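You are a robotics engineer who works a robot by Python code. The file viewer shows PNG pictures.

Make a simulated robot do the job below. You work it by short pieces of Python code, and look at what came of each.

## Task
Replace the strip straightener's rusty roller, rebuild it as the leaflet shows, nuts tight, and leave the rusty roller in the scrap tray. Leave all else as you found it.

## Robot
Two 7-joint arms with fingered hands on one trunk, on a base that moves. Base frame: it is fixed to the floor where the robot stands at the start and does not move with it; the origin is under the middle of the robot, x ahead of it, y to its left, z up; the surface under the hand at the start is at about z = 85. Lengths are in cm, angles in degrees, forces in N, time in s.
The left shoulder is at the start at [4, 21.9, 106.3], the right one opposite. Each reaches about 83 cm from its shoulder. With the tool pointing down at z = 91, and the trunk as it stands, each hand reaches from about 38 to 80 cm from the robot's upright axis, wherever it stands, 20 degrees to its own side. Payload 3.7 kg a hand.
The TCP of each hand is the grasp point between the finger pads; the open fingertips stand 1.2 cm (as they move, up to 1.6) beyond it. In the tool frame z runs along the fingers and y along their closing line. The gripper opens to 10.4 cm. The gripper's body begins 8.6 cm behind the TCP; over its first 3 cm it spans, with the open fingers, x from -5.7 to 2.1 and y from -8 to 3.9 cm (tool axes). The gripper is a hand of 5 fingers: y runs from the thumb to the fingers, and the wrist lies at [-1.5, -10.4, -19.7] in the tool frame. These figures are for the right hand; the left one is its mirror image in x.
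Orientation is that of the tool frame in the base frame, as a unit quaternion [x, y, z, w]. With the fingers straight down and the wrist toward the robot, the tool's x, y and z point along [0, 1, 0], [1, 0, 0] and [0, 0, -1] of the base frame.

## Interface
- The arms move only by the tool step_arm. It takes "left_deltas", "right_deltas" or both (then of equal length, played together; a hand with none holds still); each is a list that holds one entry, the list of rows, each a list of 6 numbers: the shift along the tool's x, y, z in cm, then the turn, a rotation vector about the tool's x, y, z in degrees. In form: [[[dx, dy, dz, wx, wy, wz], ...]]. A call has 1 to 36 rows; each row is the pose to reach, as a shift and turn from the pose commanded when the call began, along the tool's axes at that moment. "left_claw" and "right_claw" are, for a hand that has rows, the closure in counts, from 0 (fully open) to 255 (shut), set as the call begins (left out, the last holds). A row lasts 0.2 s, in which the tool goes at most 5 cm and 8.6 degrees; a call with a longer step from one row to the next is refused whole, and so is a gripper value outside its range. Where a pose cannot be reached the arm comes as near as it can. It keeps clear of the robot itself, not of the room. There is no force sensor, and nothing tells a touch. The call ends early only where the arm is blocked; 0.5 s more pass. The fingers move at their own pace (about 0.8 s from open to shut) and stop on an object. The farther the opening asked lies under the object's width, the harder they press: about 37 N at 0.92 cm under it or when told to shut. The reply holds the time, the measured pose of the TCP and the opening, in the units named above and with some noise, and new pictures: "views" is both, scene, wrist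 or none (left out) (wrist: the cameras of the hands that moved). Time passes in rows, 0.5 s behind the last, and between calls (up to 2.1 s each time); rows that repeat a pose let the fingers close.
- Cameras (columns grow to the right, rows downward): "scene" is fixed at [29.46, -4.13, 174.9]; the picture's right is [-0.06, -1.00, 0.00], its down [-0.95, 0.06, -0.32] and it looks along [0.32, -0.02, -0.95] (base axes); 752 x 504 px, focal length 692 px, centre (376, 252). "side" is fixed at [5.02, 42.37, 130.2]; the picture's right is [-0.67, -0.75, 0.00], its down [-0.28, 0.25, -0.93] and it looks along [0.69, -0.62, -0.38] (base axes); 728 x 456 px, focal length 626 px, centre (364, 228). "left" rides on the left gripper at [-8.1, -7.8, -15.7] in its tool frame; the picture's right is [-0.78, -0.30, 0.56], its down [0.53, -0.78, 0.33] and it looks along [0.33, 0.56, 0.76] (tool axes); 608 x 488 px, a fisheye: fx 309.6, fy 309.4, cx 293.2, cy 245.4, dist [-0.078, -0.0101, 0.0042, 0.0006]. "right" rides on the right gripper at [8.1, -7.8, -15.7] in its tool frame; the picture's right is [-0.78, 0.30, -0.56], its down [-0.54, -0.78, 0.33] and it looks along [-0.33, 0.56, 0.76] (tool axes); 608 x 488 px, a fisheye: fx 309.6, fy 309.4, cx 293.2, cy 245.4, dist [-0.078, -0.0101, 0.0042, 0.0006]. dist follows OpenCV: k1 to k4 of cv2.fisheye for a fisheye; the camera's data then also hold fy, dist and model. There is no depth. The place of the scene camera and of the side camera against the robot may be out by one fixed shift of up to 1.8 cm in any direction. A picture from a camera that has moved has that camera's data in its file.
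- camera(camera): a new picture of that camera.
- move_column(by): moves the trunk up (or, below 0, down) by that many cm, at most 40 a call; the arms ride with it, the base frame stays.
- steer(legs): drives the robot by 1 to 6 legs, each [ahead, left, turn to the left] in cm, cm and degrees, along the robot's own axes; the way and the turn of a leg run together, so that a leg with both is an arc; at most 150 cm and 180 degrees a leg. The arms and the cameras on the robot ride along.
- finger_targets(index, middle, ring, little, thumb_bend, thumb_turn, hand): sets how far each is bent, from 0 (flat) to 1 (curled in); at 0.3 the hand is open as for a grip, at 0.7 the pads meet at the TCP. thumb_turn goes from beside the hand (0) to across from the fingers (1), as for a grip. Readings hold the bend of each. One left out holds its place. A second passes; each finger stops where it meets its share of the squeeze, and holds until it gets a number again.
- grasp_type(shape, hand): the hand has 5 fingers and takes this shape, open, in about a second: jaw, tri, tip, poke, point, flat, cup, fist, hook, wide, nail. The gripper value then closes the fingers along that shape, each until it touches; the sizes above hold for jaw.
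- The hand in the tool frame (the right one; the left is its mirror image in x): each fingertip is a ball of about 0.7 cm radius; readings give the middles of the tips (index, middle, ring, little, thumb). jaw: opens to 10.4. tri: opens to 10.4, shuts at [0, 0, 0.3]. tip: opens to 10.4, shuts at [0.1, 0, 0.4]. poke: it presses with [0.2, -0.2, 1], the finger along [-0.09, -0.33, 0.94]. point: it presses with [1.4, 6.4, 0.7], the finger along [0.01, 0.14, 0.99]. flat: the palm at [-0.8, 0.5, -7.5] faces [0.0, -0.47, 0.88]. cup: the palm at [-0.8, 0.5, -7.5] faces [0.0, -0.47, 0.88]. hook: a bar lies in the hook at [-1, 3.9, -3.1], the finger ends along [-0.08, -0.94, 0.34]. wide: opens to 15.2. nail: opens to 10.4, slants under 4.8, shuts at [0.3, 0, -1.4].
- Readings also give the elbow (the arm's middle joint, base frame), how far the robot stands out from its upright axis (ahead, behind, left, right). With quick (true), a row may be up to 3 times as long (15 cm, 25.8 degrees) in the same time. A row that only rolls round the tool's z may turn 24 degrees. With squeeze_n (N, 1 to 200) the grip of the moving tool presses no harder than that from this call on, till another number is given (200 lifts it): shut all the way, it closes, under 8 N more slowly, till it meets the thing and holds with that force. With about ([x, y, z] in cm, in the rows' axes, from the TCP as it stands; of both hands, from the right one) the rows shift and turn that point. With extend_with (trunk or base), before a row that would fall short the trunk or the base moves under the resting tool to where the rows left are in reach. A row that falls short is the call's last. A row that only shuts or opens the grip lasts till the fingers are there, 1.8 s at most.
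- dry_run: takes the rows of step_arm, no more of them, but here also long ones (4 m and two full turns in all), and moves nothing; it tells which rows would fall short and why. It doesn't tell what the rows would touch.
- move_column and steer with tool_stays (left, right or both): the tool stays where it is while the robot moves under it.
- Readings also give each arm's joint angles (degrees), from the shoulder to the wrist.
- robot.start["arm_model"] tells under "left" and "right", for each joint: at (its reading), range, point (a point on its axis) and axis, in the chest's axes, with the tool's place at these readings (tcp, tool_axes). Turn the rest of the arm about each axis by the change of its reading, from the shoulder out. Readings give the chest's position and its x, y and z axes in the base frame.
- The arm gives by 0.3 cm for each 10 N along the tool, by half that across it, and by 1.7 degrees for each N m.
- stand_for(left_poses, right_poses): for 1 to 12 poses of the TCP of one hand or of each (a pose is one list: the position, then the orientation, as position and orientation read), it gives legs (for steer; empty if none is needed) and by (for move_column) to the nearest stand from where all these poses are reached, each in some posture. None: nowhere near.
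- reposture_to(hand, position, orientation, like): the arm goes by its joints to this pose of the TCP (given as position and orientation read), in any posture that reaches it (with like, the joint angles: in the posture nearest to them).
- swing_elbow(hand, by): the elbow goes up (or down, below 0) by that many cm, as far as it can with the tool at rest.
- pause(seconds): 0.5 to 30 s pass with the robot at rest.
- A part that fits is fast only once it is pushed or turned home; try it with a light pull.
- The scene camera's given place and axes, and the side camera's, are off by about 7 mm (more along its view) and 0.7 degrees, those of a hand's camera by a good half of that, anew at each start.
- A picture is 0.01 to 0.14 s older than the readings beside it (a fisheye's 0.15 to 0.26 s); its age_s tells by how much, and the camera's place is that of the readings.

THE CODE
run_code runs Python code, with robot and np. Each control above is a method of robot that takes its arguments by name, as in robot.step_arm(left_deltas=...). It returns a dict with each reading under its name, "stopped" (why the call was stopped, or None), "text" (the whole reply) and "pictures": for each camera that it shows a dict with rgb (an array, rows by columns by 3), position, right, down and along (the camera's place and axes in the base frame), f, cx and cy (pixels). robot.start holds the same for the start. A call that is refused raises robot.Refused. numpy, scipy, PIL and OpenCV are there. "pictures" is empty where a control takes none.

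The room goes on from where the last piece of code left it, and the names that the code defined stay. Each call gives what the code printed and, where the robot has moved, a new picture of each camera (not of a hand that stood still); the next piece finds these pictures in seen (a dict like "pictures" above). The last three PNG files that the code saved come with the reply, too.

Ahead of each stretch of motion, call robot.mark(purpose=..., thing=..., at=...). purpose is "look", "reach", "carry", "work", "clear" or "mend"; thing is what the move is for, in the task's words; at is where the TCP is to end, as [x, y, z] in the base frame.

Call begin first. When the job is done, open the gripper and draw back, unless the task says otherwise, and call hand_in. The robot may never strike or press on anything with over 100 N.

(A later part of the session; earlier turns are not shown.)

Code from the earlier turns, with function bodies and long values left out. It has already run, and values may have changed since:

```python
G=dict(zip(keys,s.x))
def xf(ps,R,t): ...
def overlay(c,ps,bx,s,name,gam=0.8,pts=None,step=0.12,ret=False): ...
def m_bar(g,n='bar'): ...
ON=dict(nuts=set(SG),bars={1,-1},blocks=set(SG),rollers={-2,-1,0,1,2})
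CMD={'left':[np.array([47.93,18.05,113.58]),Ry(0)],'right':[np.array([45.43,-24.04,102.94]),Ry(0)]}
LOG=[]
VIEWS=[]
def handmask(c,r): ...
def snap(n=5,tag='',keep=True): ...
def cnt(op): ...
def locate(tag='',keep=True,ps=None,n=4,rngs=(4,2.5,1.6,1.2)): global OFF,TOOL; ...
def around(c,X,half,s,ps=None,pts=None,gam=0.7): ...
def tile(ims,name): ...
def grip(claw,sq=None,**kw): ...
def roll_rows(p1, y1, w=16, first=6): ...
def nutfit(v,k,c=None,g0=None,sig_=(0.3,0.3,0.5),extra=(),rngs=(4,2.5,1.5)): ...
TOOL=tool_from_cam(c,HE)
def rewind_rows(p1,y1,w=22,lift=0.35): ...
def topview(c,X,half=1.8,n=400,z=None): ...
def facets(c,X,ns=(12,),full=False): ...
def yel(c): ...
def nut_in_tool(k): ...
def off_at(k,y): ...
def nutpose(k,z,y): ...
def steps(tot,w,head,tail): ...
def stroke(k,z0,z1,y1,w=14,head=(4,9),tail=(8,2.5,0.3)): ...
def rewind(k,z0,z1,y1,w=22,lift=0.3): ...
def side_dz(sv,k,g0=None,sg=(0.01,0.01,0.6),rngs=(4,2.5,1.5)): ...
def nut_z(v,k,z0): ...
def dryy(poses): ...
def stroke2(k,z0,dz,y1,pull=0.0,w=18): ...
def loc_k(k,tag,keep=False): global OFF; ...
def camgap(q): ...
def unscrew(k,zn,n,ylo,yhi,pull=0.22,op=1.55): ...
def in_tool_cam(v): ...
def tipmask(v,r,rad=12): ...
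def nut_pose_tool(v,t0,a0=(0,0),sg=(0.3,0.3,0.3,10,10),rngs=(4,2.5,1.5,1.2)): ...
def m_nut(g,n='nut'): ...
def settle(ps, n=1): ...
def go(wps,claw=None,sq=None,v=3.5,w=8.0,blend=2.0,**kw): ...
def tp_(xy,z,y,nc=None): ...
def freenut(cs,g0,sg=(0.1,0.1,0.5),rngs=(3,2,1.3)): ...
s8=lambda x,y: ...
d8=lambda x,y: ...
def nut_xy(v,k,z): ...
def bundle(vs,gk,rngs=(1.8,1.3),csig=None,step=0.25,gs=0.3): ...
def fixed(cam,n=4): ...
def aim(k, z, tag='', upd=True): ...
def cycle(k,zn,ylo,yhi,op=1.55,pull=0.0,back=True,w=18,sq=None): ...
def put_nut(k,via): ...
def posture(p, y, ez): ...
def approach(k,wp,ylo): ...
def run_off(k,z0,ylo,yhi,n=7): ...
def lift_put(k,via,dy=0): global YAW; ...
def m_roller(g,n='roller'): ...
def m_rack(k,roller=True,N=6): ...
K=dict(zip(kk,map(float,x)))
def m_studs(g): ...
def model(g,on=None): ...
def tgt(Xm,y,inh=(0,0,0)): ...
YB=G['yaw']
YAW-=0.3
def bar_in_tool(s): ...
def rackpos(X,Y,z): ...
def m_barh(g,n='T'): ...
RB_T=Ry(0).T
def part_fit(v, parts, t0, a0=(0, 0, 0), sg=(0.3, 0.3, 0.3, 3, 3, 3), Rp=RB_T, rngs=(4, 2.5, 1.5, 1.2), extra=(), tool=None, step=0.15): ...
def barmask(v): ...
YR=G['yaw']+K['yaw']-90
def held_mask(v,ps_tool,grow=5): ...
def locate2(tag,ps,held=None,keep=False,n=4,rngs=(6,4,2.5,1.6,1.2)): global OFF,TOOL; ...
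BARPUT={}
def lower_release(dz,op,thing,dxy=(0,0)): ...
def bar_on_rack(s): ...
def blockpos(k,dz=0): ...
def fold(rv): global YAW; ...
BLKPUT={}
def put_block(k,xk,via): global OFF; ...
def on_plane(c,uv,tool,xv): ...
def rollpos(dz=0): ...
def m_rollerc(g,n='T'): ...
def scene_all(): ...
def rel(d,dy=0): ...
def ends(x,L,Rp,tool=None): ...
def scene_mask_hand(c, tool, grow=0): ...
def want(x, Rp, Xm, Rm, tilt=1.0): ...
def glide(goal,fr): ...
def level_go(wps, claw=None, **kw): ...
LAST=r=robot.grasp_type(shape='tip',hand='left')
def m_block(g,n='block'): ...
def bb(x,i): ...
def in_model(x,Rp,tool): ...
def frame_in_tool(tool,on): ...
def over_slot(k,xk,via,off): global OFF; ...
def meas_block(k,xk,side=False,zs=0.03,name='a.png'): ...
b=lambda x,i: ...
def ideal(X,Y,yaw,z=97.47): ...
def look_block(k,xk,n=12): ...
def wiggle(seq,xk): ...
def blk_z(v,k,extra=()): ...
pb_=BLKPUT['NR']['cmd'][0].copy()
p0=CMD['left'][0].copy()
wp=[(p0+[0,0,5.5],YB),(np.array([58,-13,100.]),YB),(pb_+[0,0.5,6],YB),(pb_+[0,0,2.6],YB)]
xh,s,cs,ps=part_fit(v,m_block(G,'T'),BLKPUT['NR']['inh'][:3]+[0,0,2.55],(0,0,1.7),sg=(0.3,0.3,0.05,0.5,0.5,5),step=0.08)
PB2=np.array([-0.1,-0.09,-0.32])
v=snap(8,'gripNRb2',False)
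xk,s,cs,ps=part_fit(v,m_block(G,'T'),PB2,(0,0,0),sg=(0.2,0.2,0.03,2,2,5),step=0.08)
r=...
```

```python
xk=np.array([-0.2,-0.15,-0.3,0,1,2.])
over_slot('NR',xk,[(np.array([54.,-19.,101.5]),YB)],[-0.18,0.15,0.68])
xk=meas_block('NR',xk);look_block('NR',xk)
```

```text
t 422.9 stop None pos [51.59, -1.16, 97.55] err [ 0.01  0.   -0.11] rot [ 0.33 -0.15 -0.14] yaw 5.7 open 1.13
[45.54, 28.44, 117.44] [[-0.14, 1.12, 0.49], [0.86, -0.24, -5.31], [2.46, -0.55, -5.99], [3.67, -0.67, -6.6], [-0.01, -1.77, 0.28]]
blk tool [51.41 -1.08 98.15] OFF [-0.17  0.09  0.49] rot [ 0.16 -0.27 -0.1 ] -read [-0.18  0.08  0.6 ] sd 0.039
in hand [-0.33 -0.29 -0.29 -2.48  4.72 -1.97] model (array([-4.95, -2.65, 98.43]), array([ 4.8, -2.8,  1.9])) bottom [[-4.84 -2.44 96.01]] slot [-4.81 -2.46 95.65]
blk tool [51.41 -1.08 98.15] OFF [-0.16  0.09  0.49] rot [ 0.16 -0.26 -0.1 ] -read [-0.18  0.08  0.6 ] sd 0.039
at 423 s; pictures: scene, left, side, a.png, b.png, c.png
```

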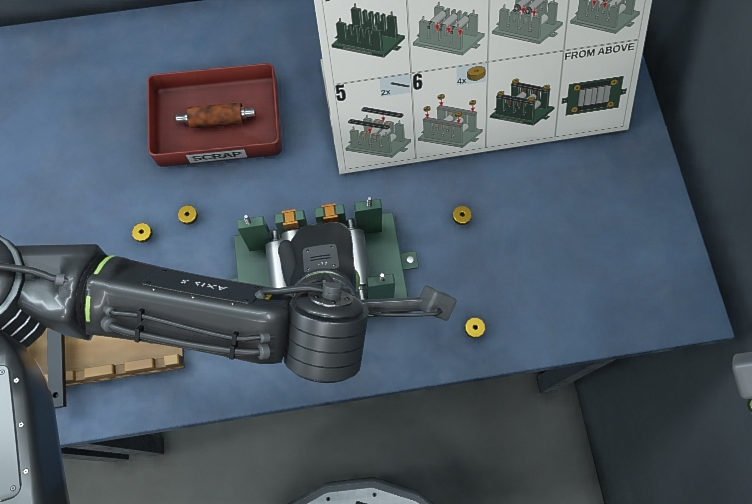

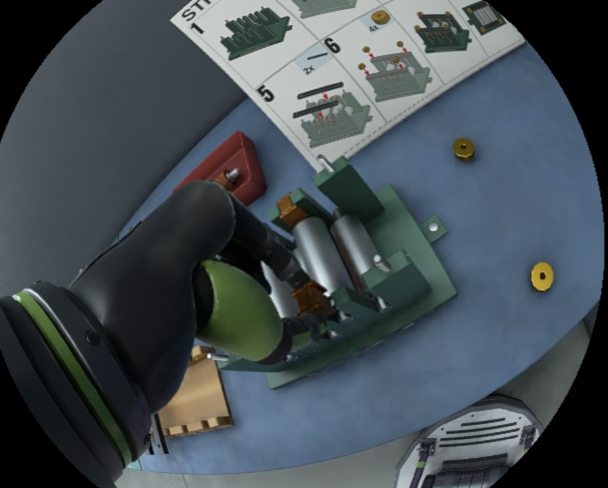

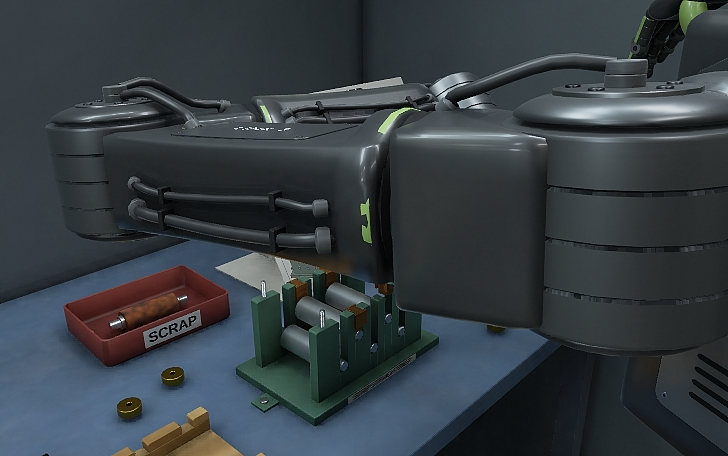

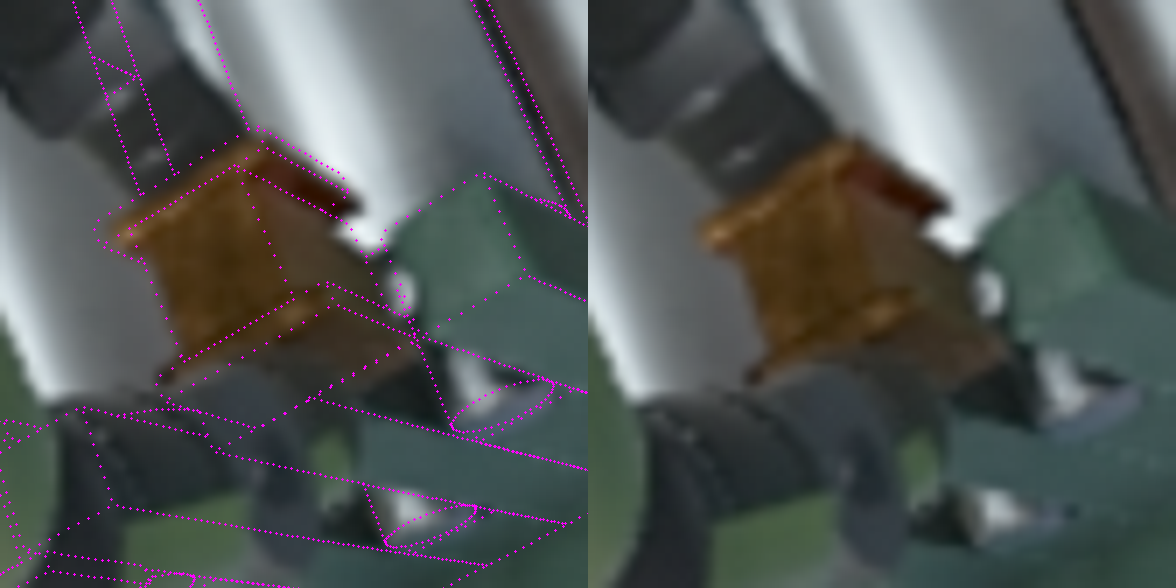

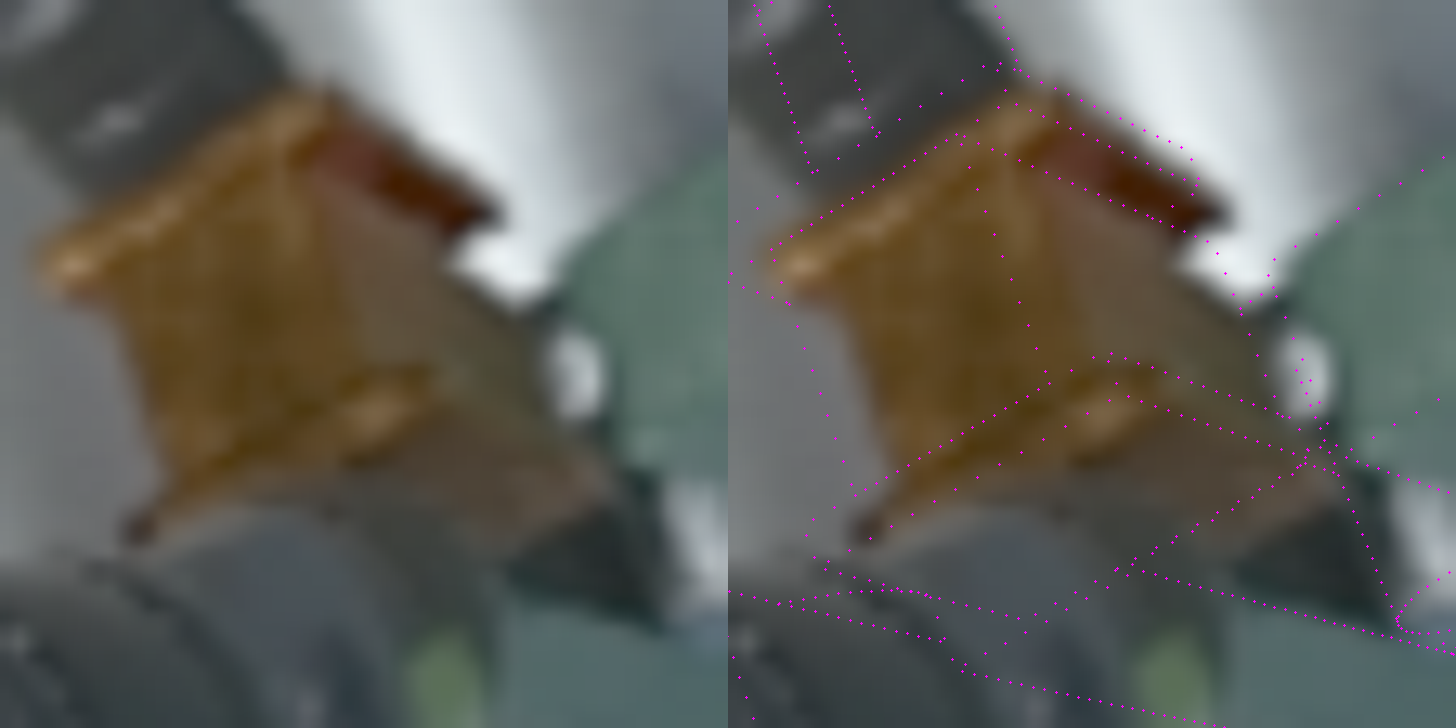

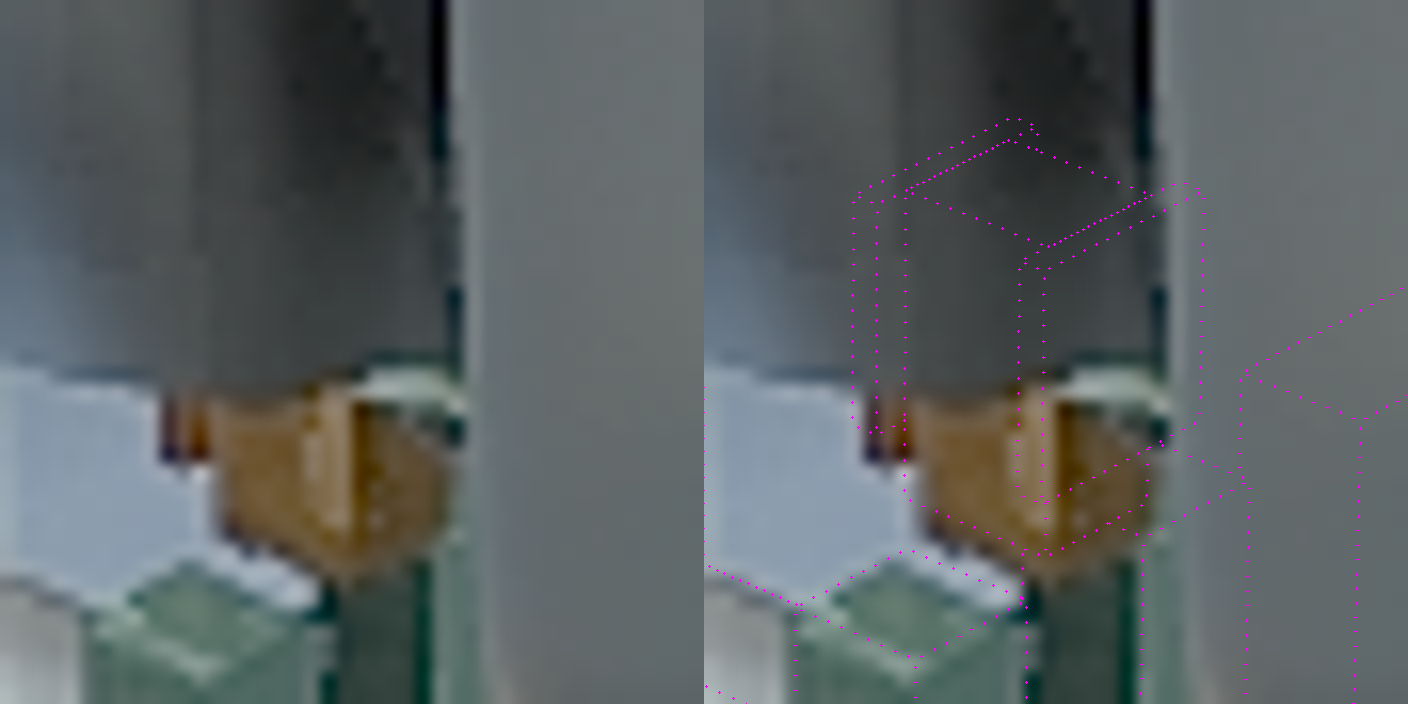

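```python
xk2=meas_block('NR',xk,side=True,zs=0.2)
xk3=meas_block('NR',np.array([-0.28,-0.25,-0.18,0,3,0]),side=True,zs=0.2,name='b.png')
```

```text
blk tool [51.41 -1.08 98.15] OFF [-0.17  0.09  0.49] rot [ 0.17 -0.26 -0.11] -read [-0.18  0.08  0.6 ] sd 0.039
in hand [-0.23 -0.21 -0.    0.4   2.07 -2.05] model (array([-4.87, -2.55, 98.15]), array([2.2, 0.1, 2. ])) bottom [[-4.87 -2.46 95.71]] slot [-4.81 -2.46 95.65]
blk tool [51.41 -1.08 98.15] OFF [-0.16  0.09  0.49] rot [ 0.16 -0.25 -0.1 ] -read [-0.18  0.08  0.6 ] sd 0.039
in hand [-0.23 -0.21 -0.    1.2   2.07 -1.09] model (array([-4.86, -2.55, 98.15]), array([2.2, 0.9, 1. ])) bottom [[-4.9  -2.45 95.71]] slot [-4.81 -2.46 95.65]
at 423 s; pictures: a.png, b.png
```

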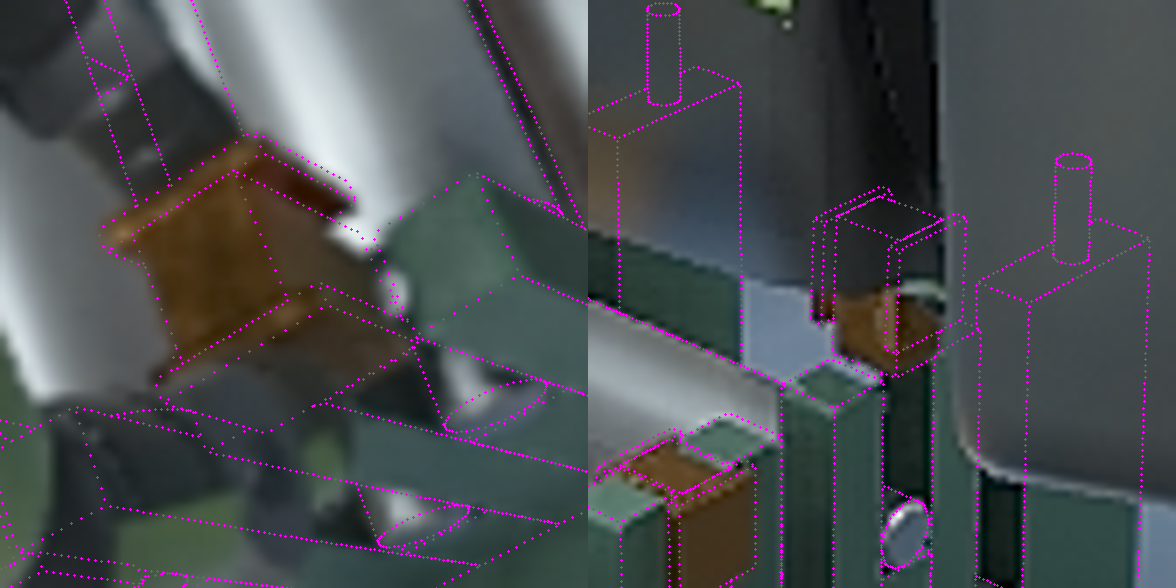

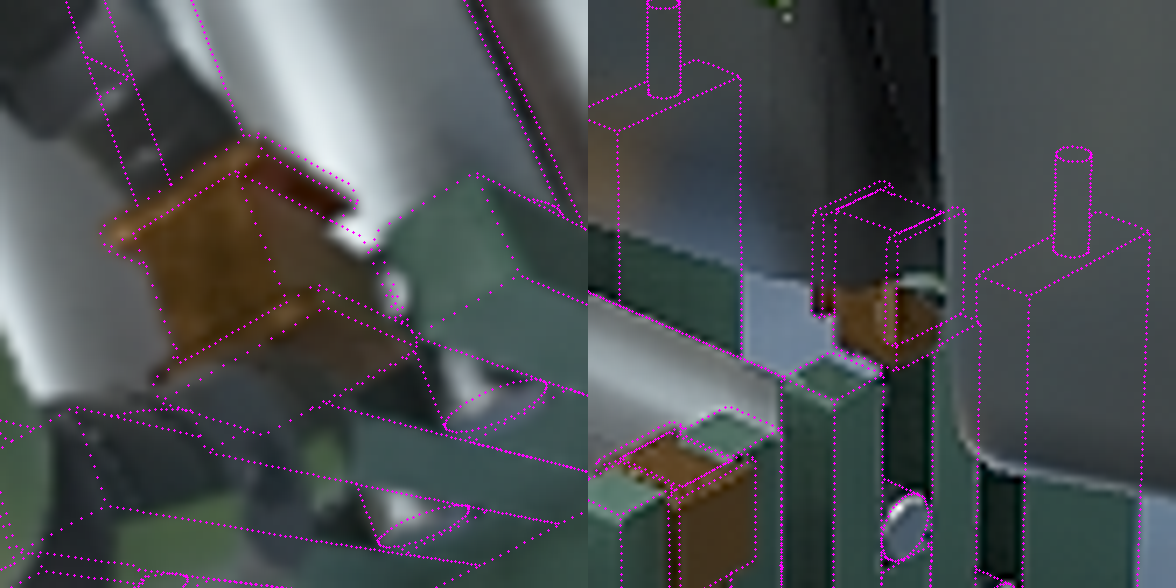

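```python
xk=xk2
robot.mark(purpose='carry',thing='near block',at=[float(a) for a in CMD['left'][0]-[0,0,2.7]])
r=wiggle([(0.04,0.0,-0.1,-0.4),(0.06,0.01,-0.3,-0.7),(0.06,0.03,-0.55,-0.7),(0.06,0.05,-0.75,-0.7),(0.07,0.06,-0.9,-0.7),(0.09,0.06,-1.0,-0.7),(0.11,0.06,-1.08,-0.7),(0.12,0.06,-1.12,-0.7)],xk)
xk=meas_block('NR',xk,side=True,zs=0.15);look_block('NR',xk)
```

```text
t 425.0 stop None pos [51.6, -0.93, 96.67] err [-0.09  0.16  0.13] rot [ 0.25 -0.07  0.08] yaw 5.0 open 1.23
blk tool [51.55 -0.91 97.13] OFF [-0.14  0.19  0.59] rot [ 0.05 -0.23  0.11] -read [-0.05  0.02  0.46] sd 0.035
in hand [-0.21 -0.22  0.05  1.27 -0.92 -0.22] model (array([-4.72, -2.38, 97.08]), array([-0.9,  1. , -0.4])) bottom [[-4.76 -2.41 94.64]] slot [-4.81 -2.46 95.65]
blk tool [51.55 -0.91 97.12] OFF [-0.14  0.19  0.58] rot [ 0.04 -0.23  0.11] -read [-0.05  0.02  0.45] sd 0.035
at 425 s; pictures: scene, left, side, a.png, b.png, c.png
```

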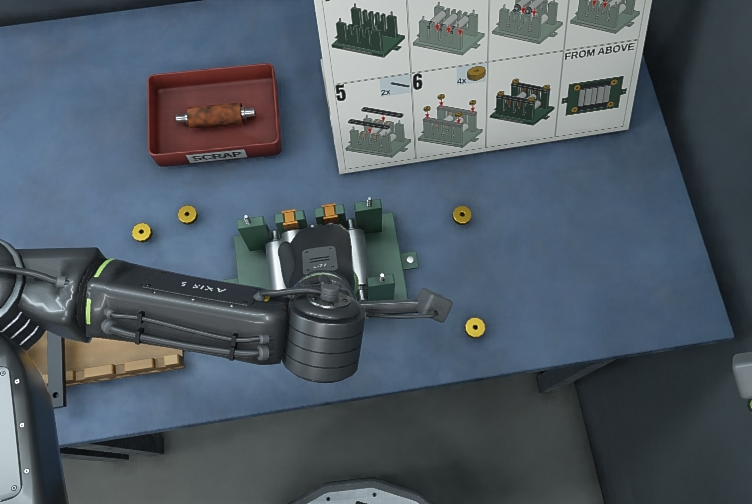

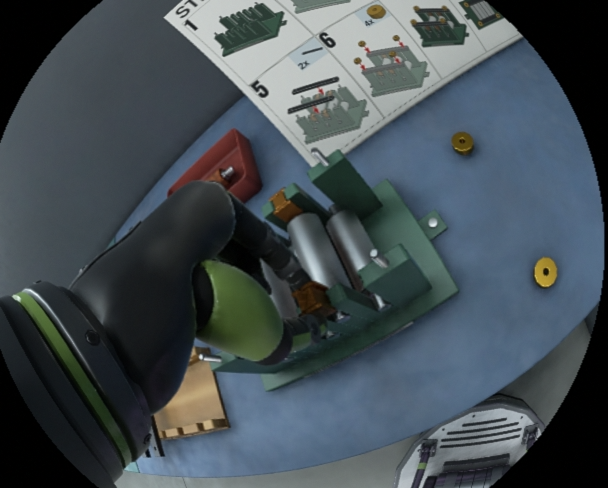

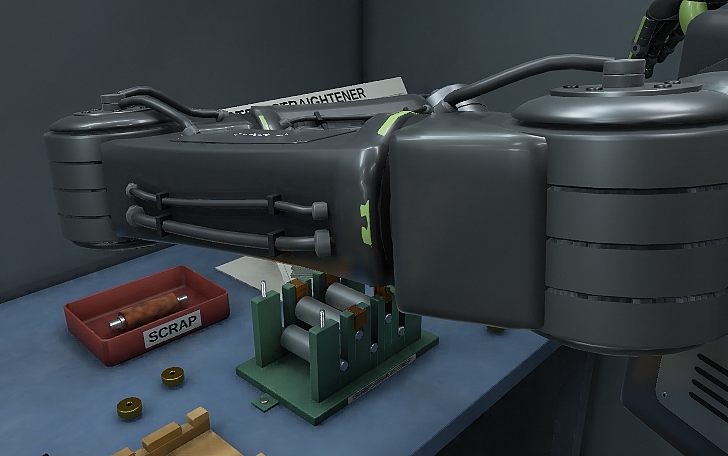

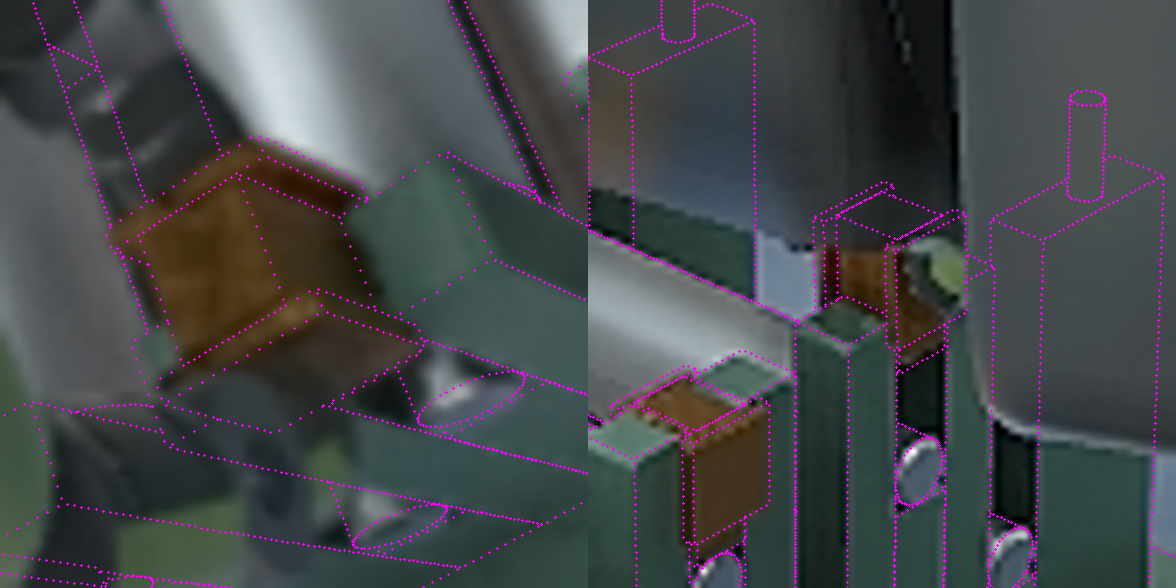

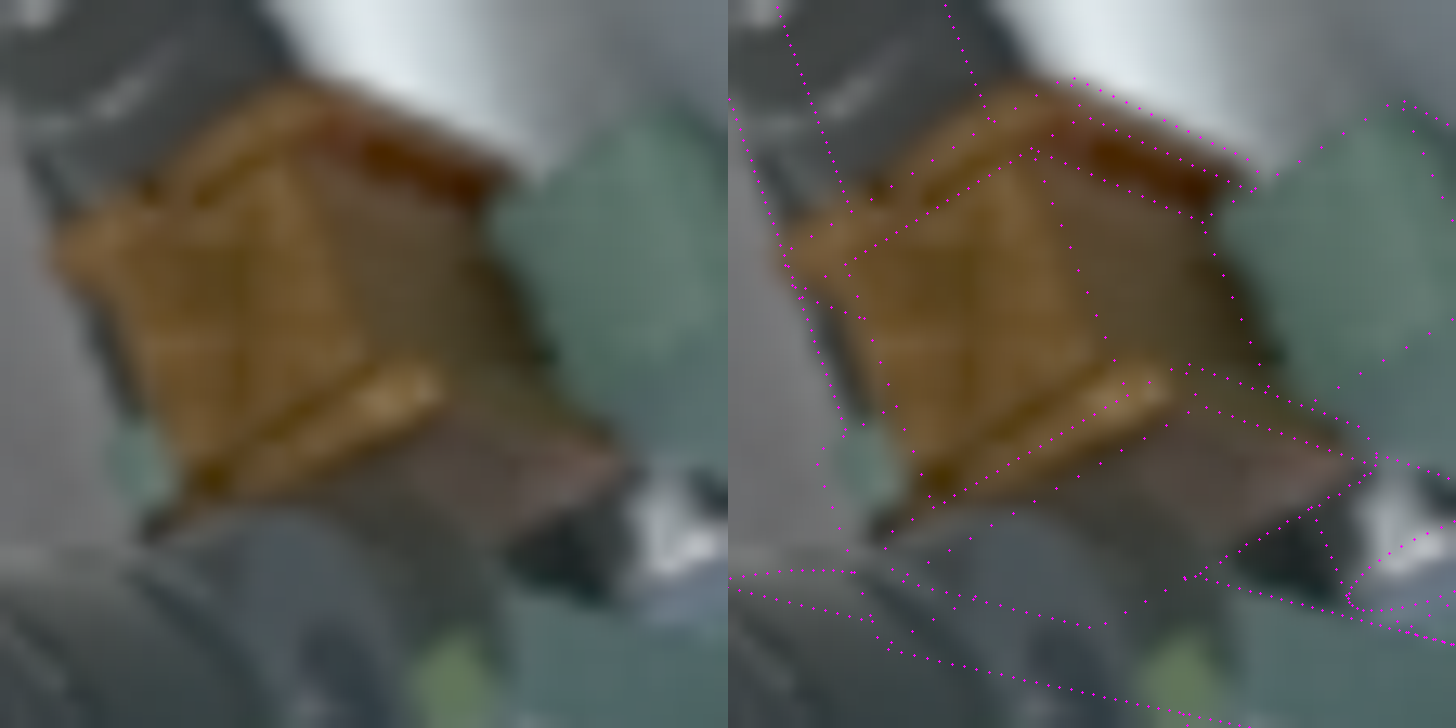

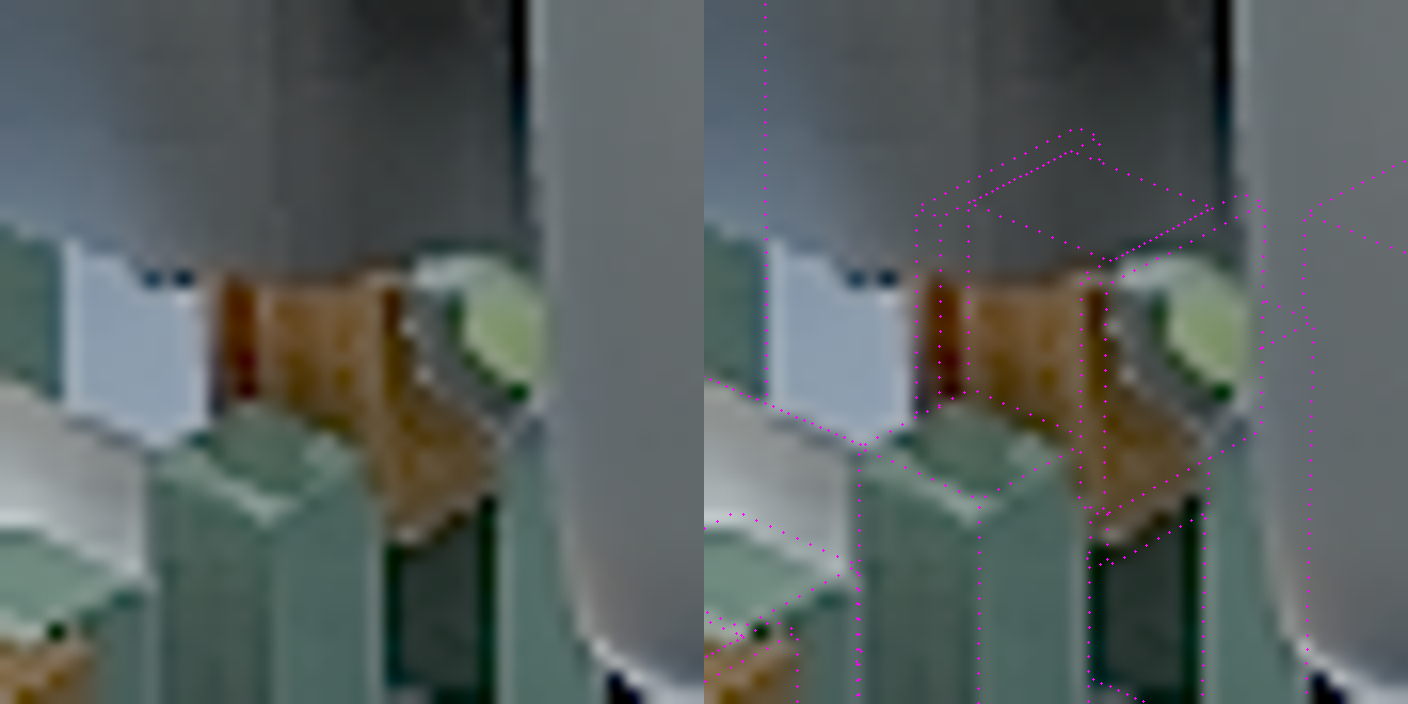

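```python
r=wiggle([(-0.03,-0.03,-0.2,0),(-0.05,-0.05,-0.6,0),(-0.05,-0.05,-1.0,0),(-0.05,-0.05,-1.35,0),(-0.05,-0.05,-1.58,0),(-0.05,-0.05,-1.65,0)],xk)
xk=meas_block('NR',np.array([-0.23,-0.22,-0.08,0,0,0]),side=True,zs=0.15)
```

```text
t 426.7 stop None pos [51.44, -1.06, 94.94] err [-0.21  0.09  0.05] rot [ 0.25 -0.07  0.08] yaw 5.0 open 1.1
blk tool [51.49 -1.01 95.52] OFF [-0.16  0.14  0.63] rot [ 0.12 -0.2   0.11] -read [0.05 0.05 0.58] sd 0.034
in hand [-0.27 -0.31 -0.17  0.67  1.01 -0.68] model (array([-4.88, -2.53, 95.69]), array([1.1, 0.5, 0.1])) bottom [[-4.9  -2.49 93.25]] slot [-4.81 -2.46 95.65]
at 427 s; pictures: scene, left, side, a.png
```

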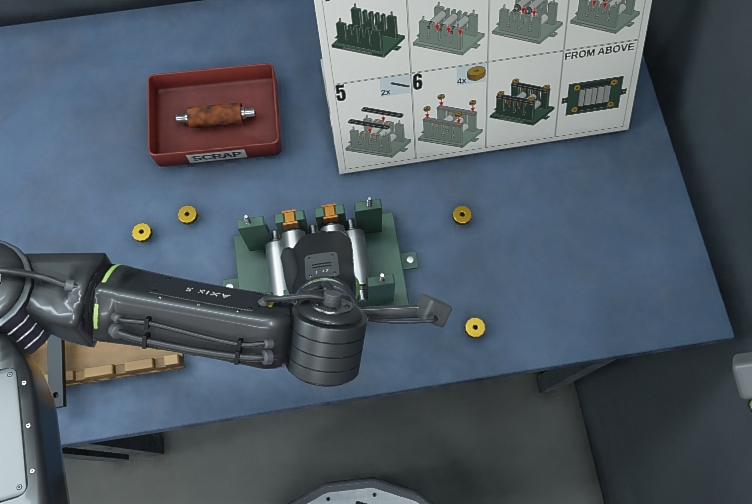

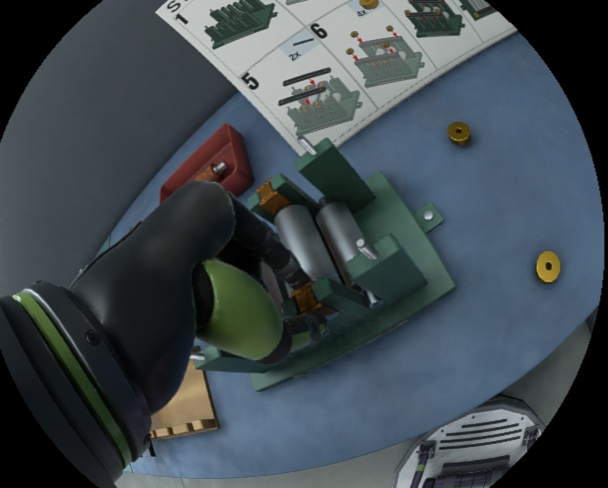

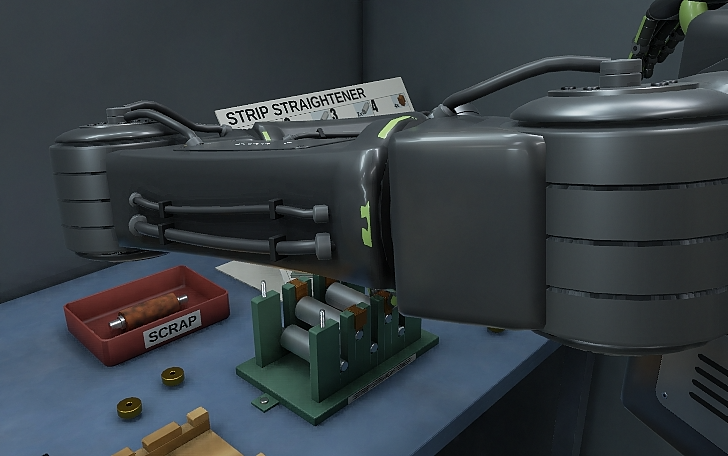

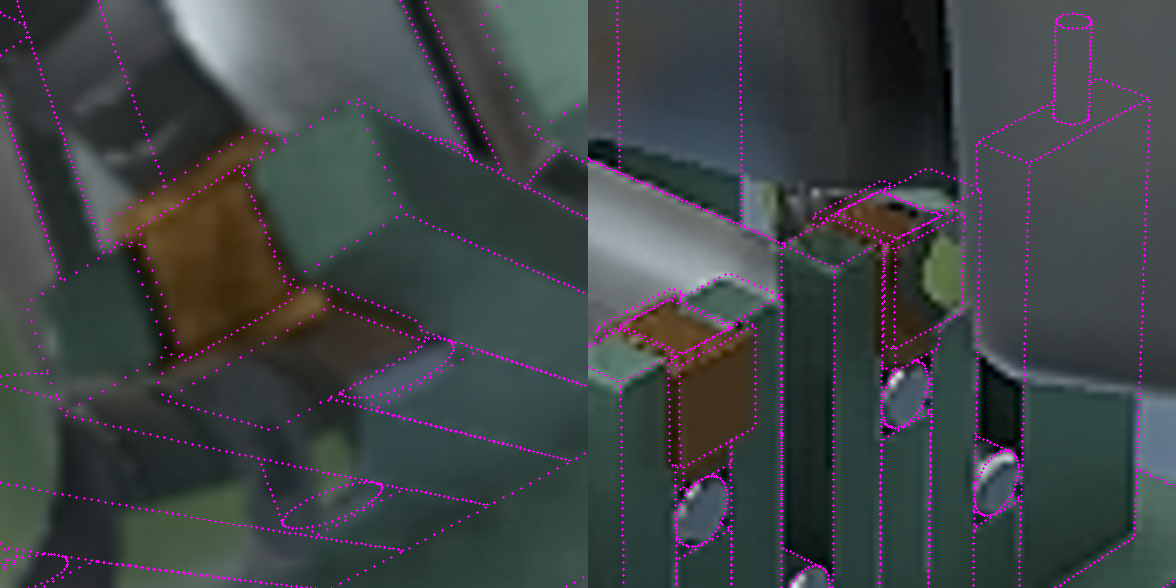

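```python
robot.mark(purpose='clear',thing='near block',at=[float(a) for a in CMD['left'][0]+[0,0,5]])
r=grip(cnt(3.2));ON['blocks']|={'NR'}
v=locate('rel',False,n=8);sv=fixed('side',8);x,ps=blk_z(v,'NR',[sv]);print(x,blk_z(v,'NL',[sv])[0],blk_z(v,'FR',[sv])[0])
tile([around(v['fit'],blockpos('NR'),42,7,ps),around(sv,blockpos('NR'),42,7,ps)],'a.png')
print(K)
print([(t['tag'],t['r']['left_fingertips'],t['r']['left_elbow']) for t in VIEWS if t['tag'] in('hoverNB','gripNB','hoverFB','gripFB','nearRack')])
```

```text
t 428.2 stop None pos [51.45, -1.06, 94.92] err [-0.2   0.09  0.03] rot [ 0.25 -0.07  0.08] yaw 5.0 open 3.33
   tips [[-0.05, 2.38, 0.41], [0.83, -0.42, -4.78], [0.05, -2.43, 0.33]]
rel tool [51.48 -1.   95.54] OFF [-0.17  0.15  0.65] rot [ 0.04 -0.04  0.11] -read [0.03 0.06 0.62] sd 0.033
[ 0.    0.   -0.1  -0.07] [ 0.03  0.04 -0.05  0.86] [-0.03 -0.   -0.12  0.72]
{'x': -3.811313741020923, 'y': 21.16713796793703, 'yaw': 0.05592723834640165, 'dx': 4.88725512660757, 'ww': 0.5508403028789526, 'zt': 88.58, 'zn': 87.61120678721036, 'zb': 85.95705649714395, 'pit': 4.898374283259339, 'nw': 0.7404531451948468, 'e': 2.4829291100437834, 'rx': -0.11600160784185704, 'ry': -0.008404994917369733, 'rz': 88.22013299749875, 'ryaw': -0.037016670610850594}
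[('nearRack', [[-0.86, 2.65, 0.39], [0.89, 2.73, 0.4], [2.49, -0.72, -5.67], [3.68, -0.79, -6.32], [0.06, -2.78, 0.33]], [32.84, 46.1, 120.33]), ('hoverNB', [[-0.94, 2.46, 0.39], [0.78, 2.44, 0.43], [2.46, -0.66, -5.6], [3.68, -0.77, -6.24], [-0.02, -2.41, 0.32]], [44.96, 30.09, 125.12]), ('gripNB', [[-0.95, 1.16, 0.4], [0.84, 1.29, 0.26], [2.55, -0.74, -5.91], [3.57, -0.81, -6.55], [0.02, -1.55, 0.25]], [45.42, 29.7, 123.39]), ('hoverFB', [[-0.92, 2.27, 0.37], [0.84, 2.29, 0.29], [2.48, -0.73, -5.52], [3.61, -0.78, -6.2], [-0.03, -2.37, 0.33]], [44.58, 30.95, 124.69]), ('gripFB', [[-0.87, 1.28, 0.22], [1.0, 1.28, 0.37], [2.54, -0.7, -6.09], [3.66, -0.68, -6.65], [-0.01, -1.39, 0.19]], [45.05, 30.86, 122.92])]
at 428 s; pictures: scene, left, side, a.png
```

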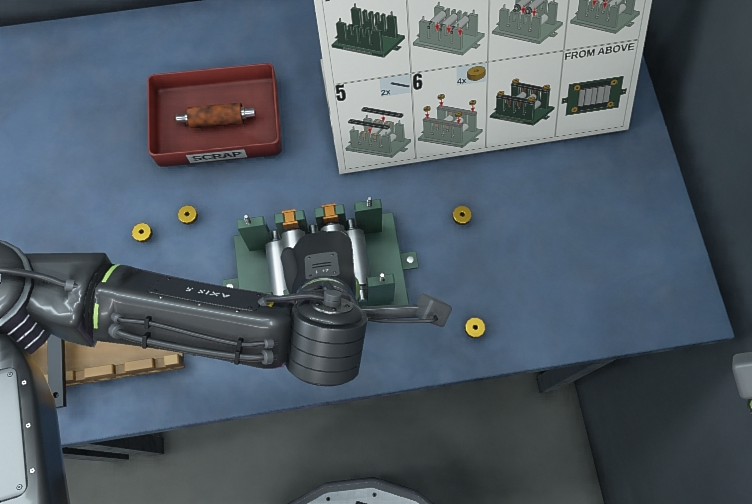

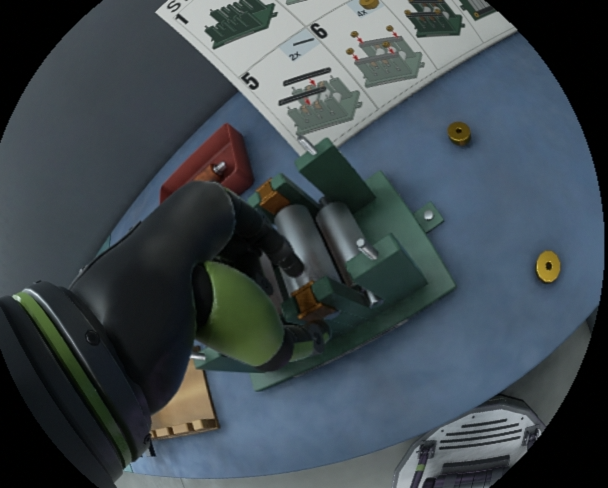

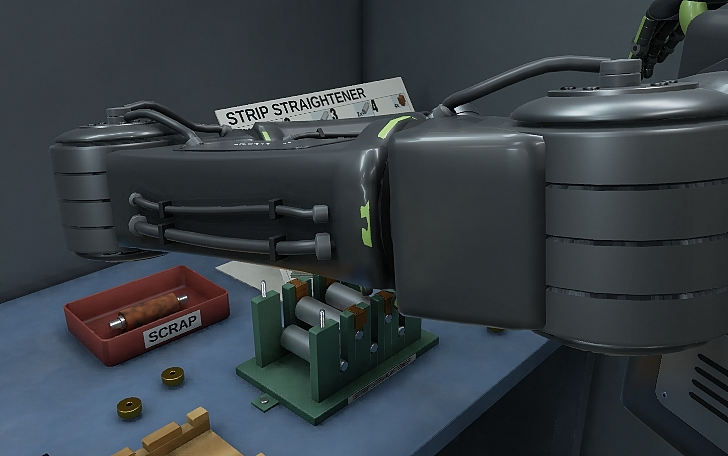

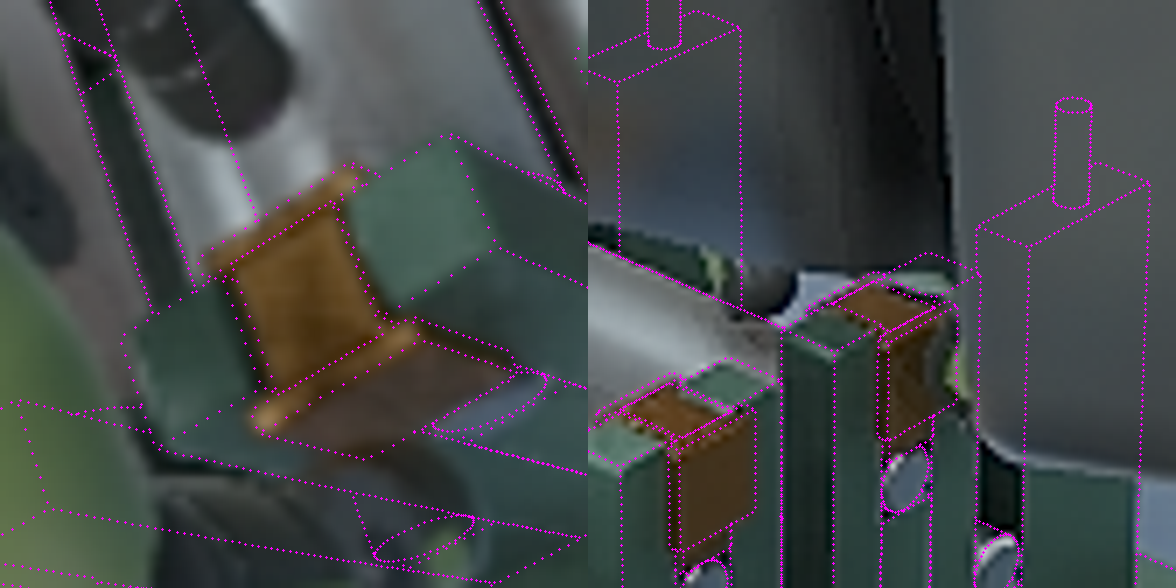

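```python
p0=CMD['left'][0].copy();B=BARPUT[1];OFF=np.array([-0.2,-0.45,0.62])
Xb=B['pos'].copy()
robot.mark(purpose='reach',thing='far bar',at=[float(a) for a in Xb-OFF-[0,0,0.25]])
wp=[(p0+[0,0,5.8],YAW),(np.array([50.5,14,100.5]),-30),tgt(Xb+[0,-2,7],YR+5),tgt(Xb+[0,0,3.6],YR)]
print(dryy(wp))
r=level_go(wp,v=4,w=8.3,blend=2.0)
LAST=robot.grasp_type(shape='tri',hand='left');print(LAST['left_elbow'],LAST['left_fingertips'])
scene_ps=model(G)+m_rack(K,roller=False)+bar_on_rack(-1)+bar_on_rack(1)
v=locate2('hovFB2',model(G)+m_rack(K,roller=False)+bar_on_rack(-1),held=None,n=8)
t0=(Xb-TOOL[0])@TOOL[1];v['mask']=handmask(v,LAST)
xh,s,cs,ps=part_fit(v,m_barh(G),t0,sg=(0.3,0.3,0.05,0.5,0.5,3));print(xh.round(2),s.round(3),t0.round(2))
overlay(cs[0],ps+xf(m_rack(K,roller=False),TOOL[1].T,-TOOL[1].T@TOOL[0]),(130,130,530,450),3,'a.png')
```

```text
every row is in reach
t 432.5 stop None pos [48.7, 34.95, 92.74] err [-0.34  0.07  0.29] rot [ 0.35 -0.21  0.17] yaw -84.2 open 3.29
[21.08, 50.6, 120.54] [[-0.92, 5.81, 0.25], [0.98, 5.56, 0.46], [2.5, -0.72, -5.52], [3.6, -0.77, -6.3], [0.01, -5.94, 0.29]]
hovFB2 tool [49.07 34.34 93.26] OFF [ 0.02 -0.54  0.81] rot [-0.15 -0.23  0.08] -read [ 0.37 -0.63  0.51] sd 0.027
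[-0.23 -0.13  3.77 -0.24 -0.19 -0.32] [0.008 0.018 0.043 0.371 0.434 0.172] [-0.23 -0.13  3.79]
at 436 s; pictures: scene, left, side, a.png
```

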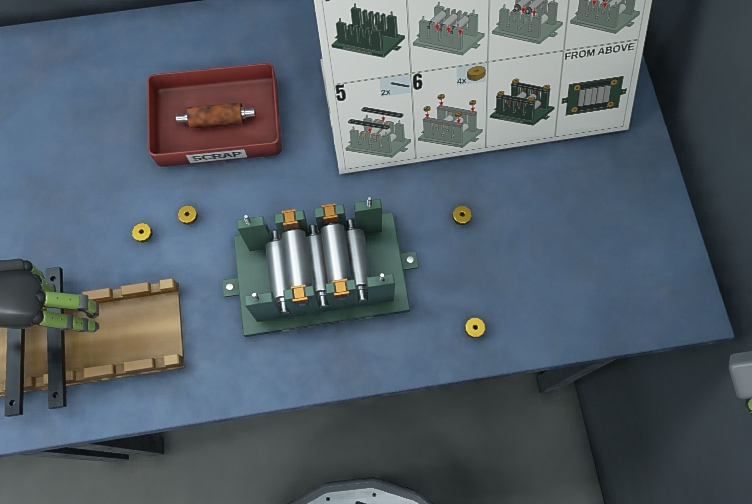

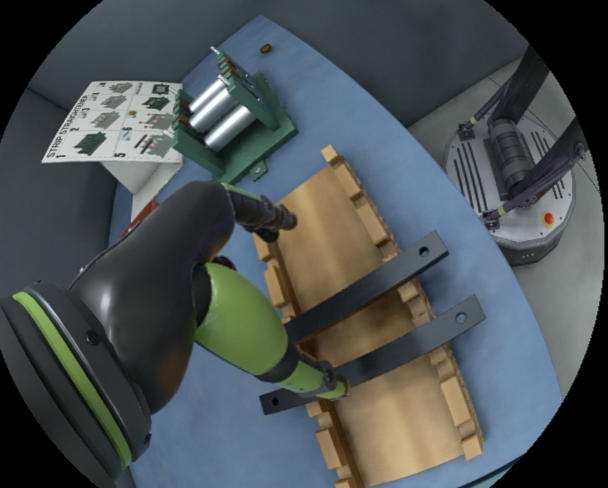

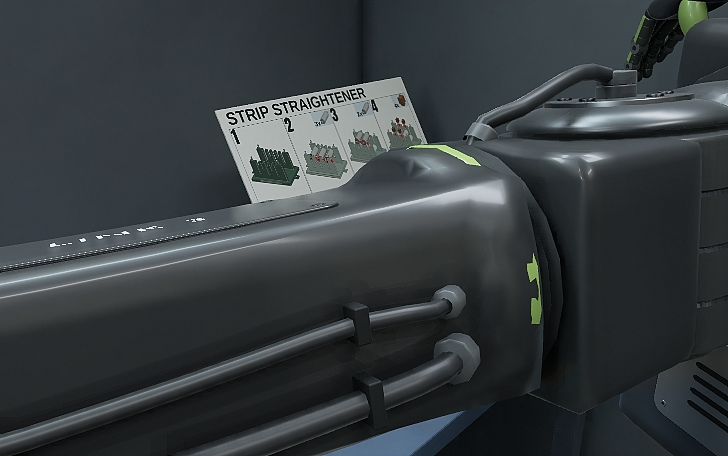

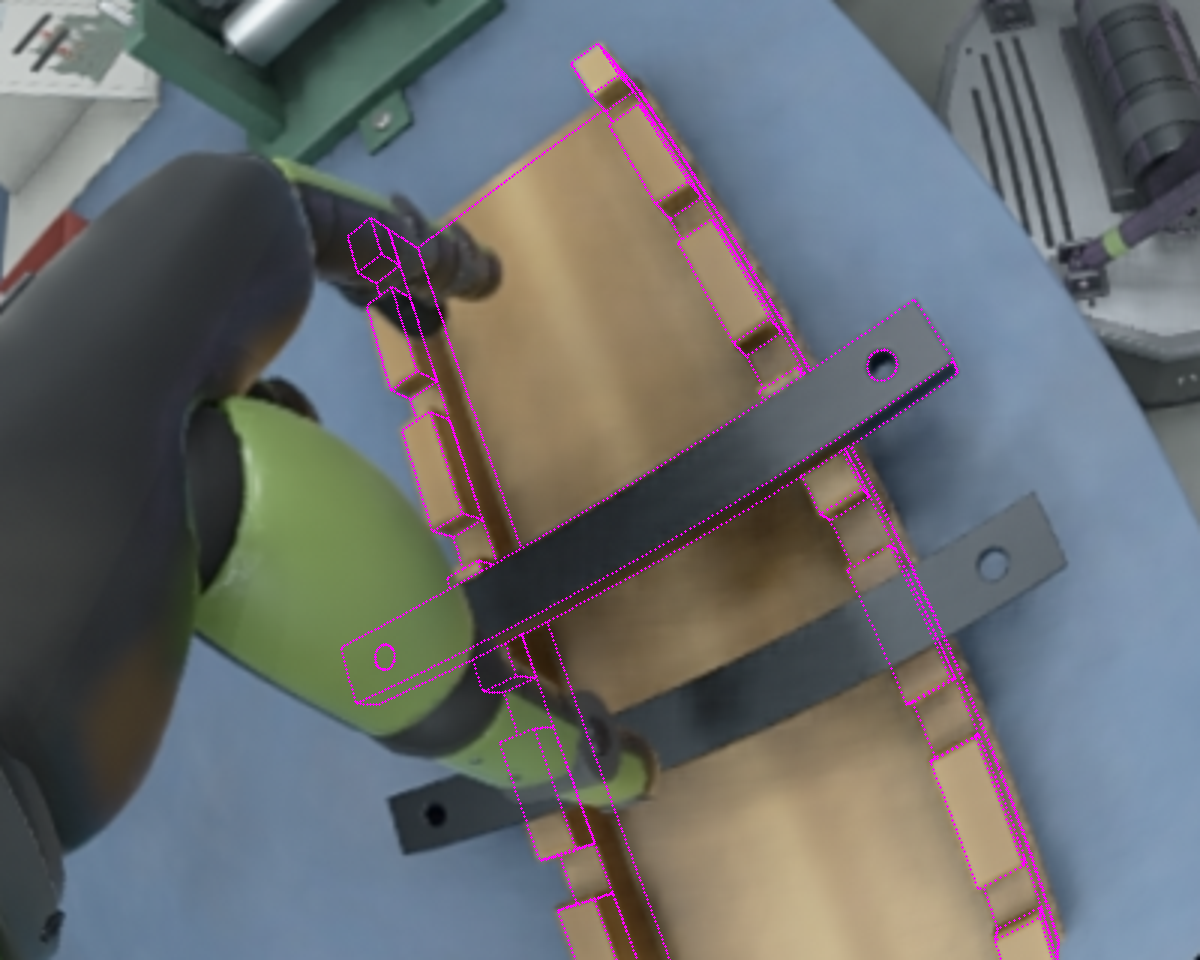

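```python
PBAR=np.array([0.0,-0.09,-0.15])
r=go([rel(xh[:3]-PBAR,-xh[5])],claw=cnt(3.2),v=0.85)
v=locate2('atFB2',model(G)+m_rack(K,roller=False)+bar_on_rack(-1),held=xf(m_bar(G),RB_T,PBAR),n=8)
v['mask']=handmask(v,LAST)
t0=(Xb-TOOL[0])@TOOL[1]
xh,s,cs,ps=part_fit(v,m_barh(G),t0,sg=(0.3,0.3,0.05,0.5,0.5,3));print(xh.round(2),s.round(3),t0.round(2),r['left_fingertips'])
overlay(cs[0],ps,(130,130,530,450),3,'a.png')
```

```text
t 439.6 stop None pos [48.64, 35.15, 88.72] err [-0.17  0.25  0.19] rot [ 0.36 -0.21 -0.15] yaw -83.9 open 3.03
atFB2 tool [48.89 34.42 89.37] OFF [ 0.08 -0.48  0.84] rot [-0.11 -0.2  -0.26] -read [ 0.25 -0.73  0.65] sd 0.022
[-0.14  0.05 -0.09  0.23  0.19 -0.92] [0.014 0.025 0.049 0.47  0.47  0.25 ] [-0.04 -0.02 -0.1 ] [[-0.88, 2.43, 0.45], [0.92, 2.44, 0.34], [2.5, -0.72, -5.52], [3.6, -0.77, -6.3], [0.02, -2.51, 0.28]]
at 440 s; pictures: scene, left, side, a.png
```

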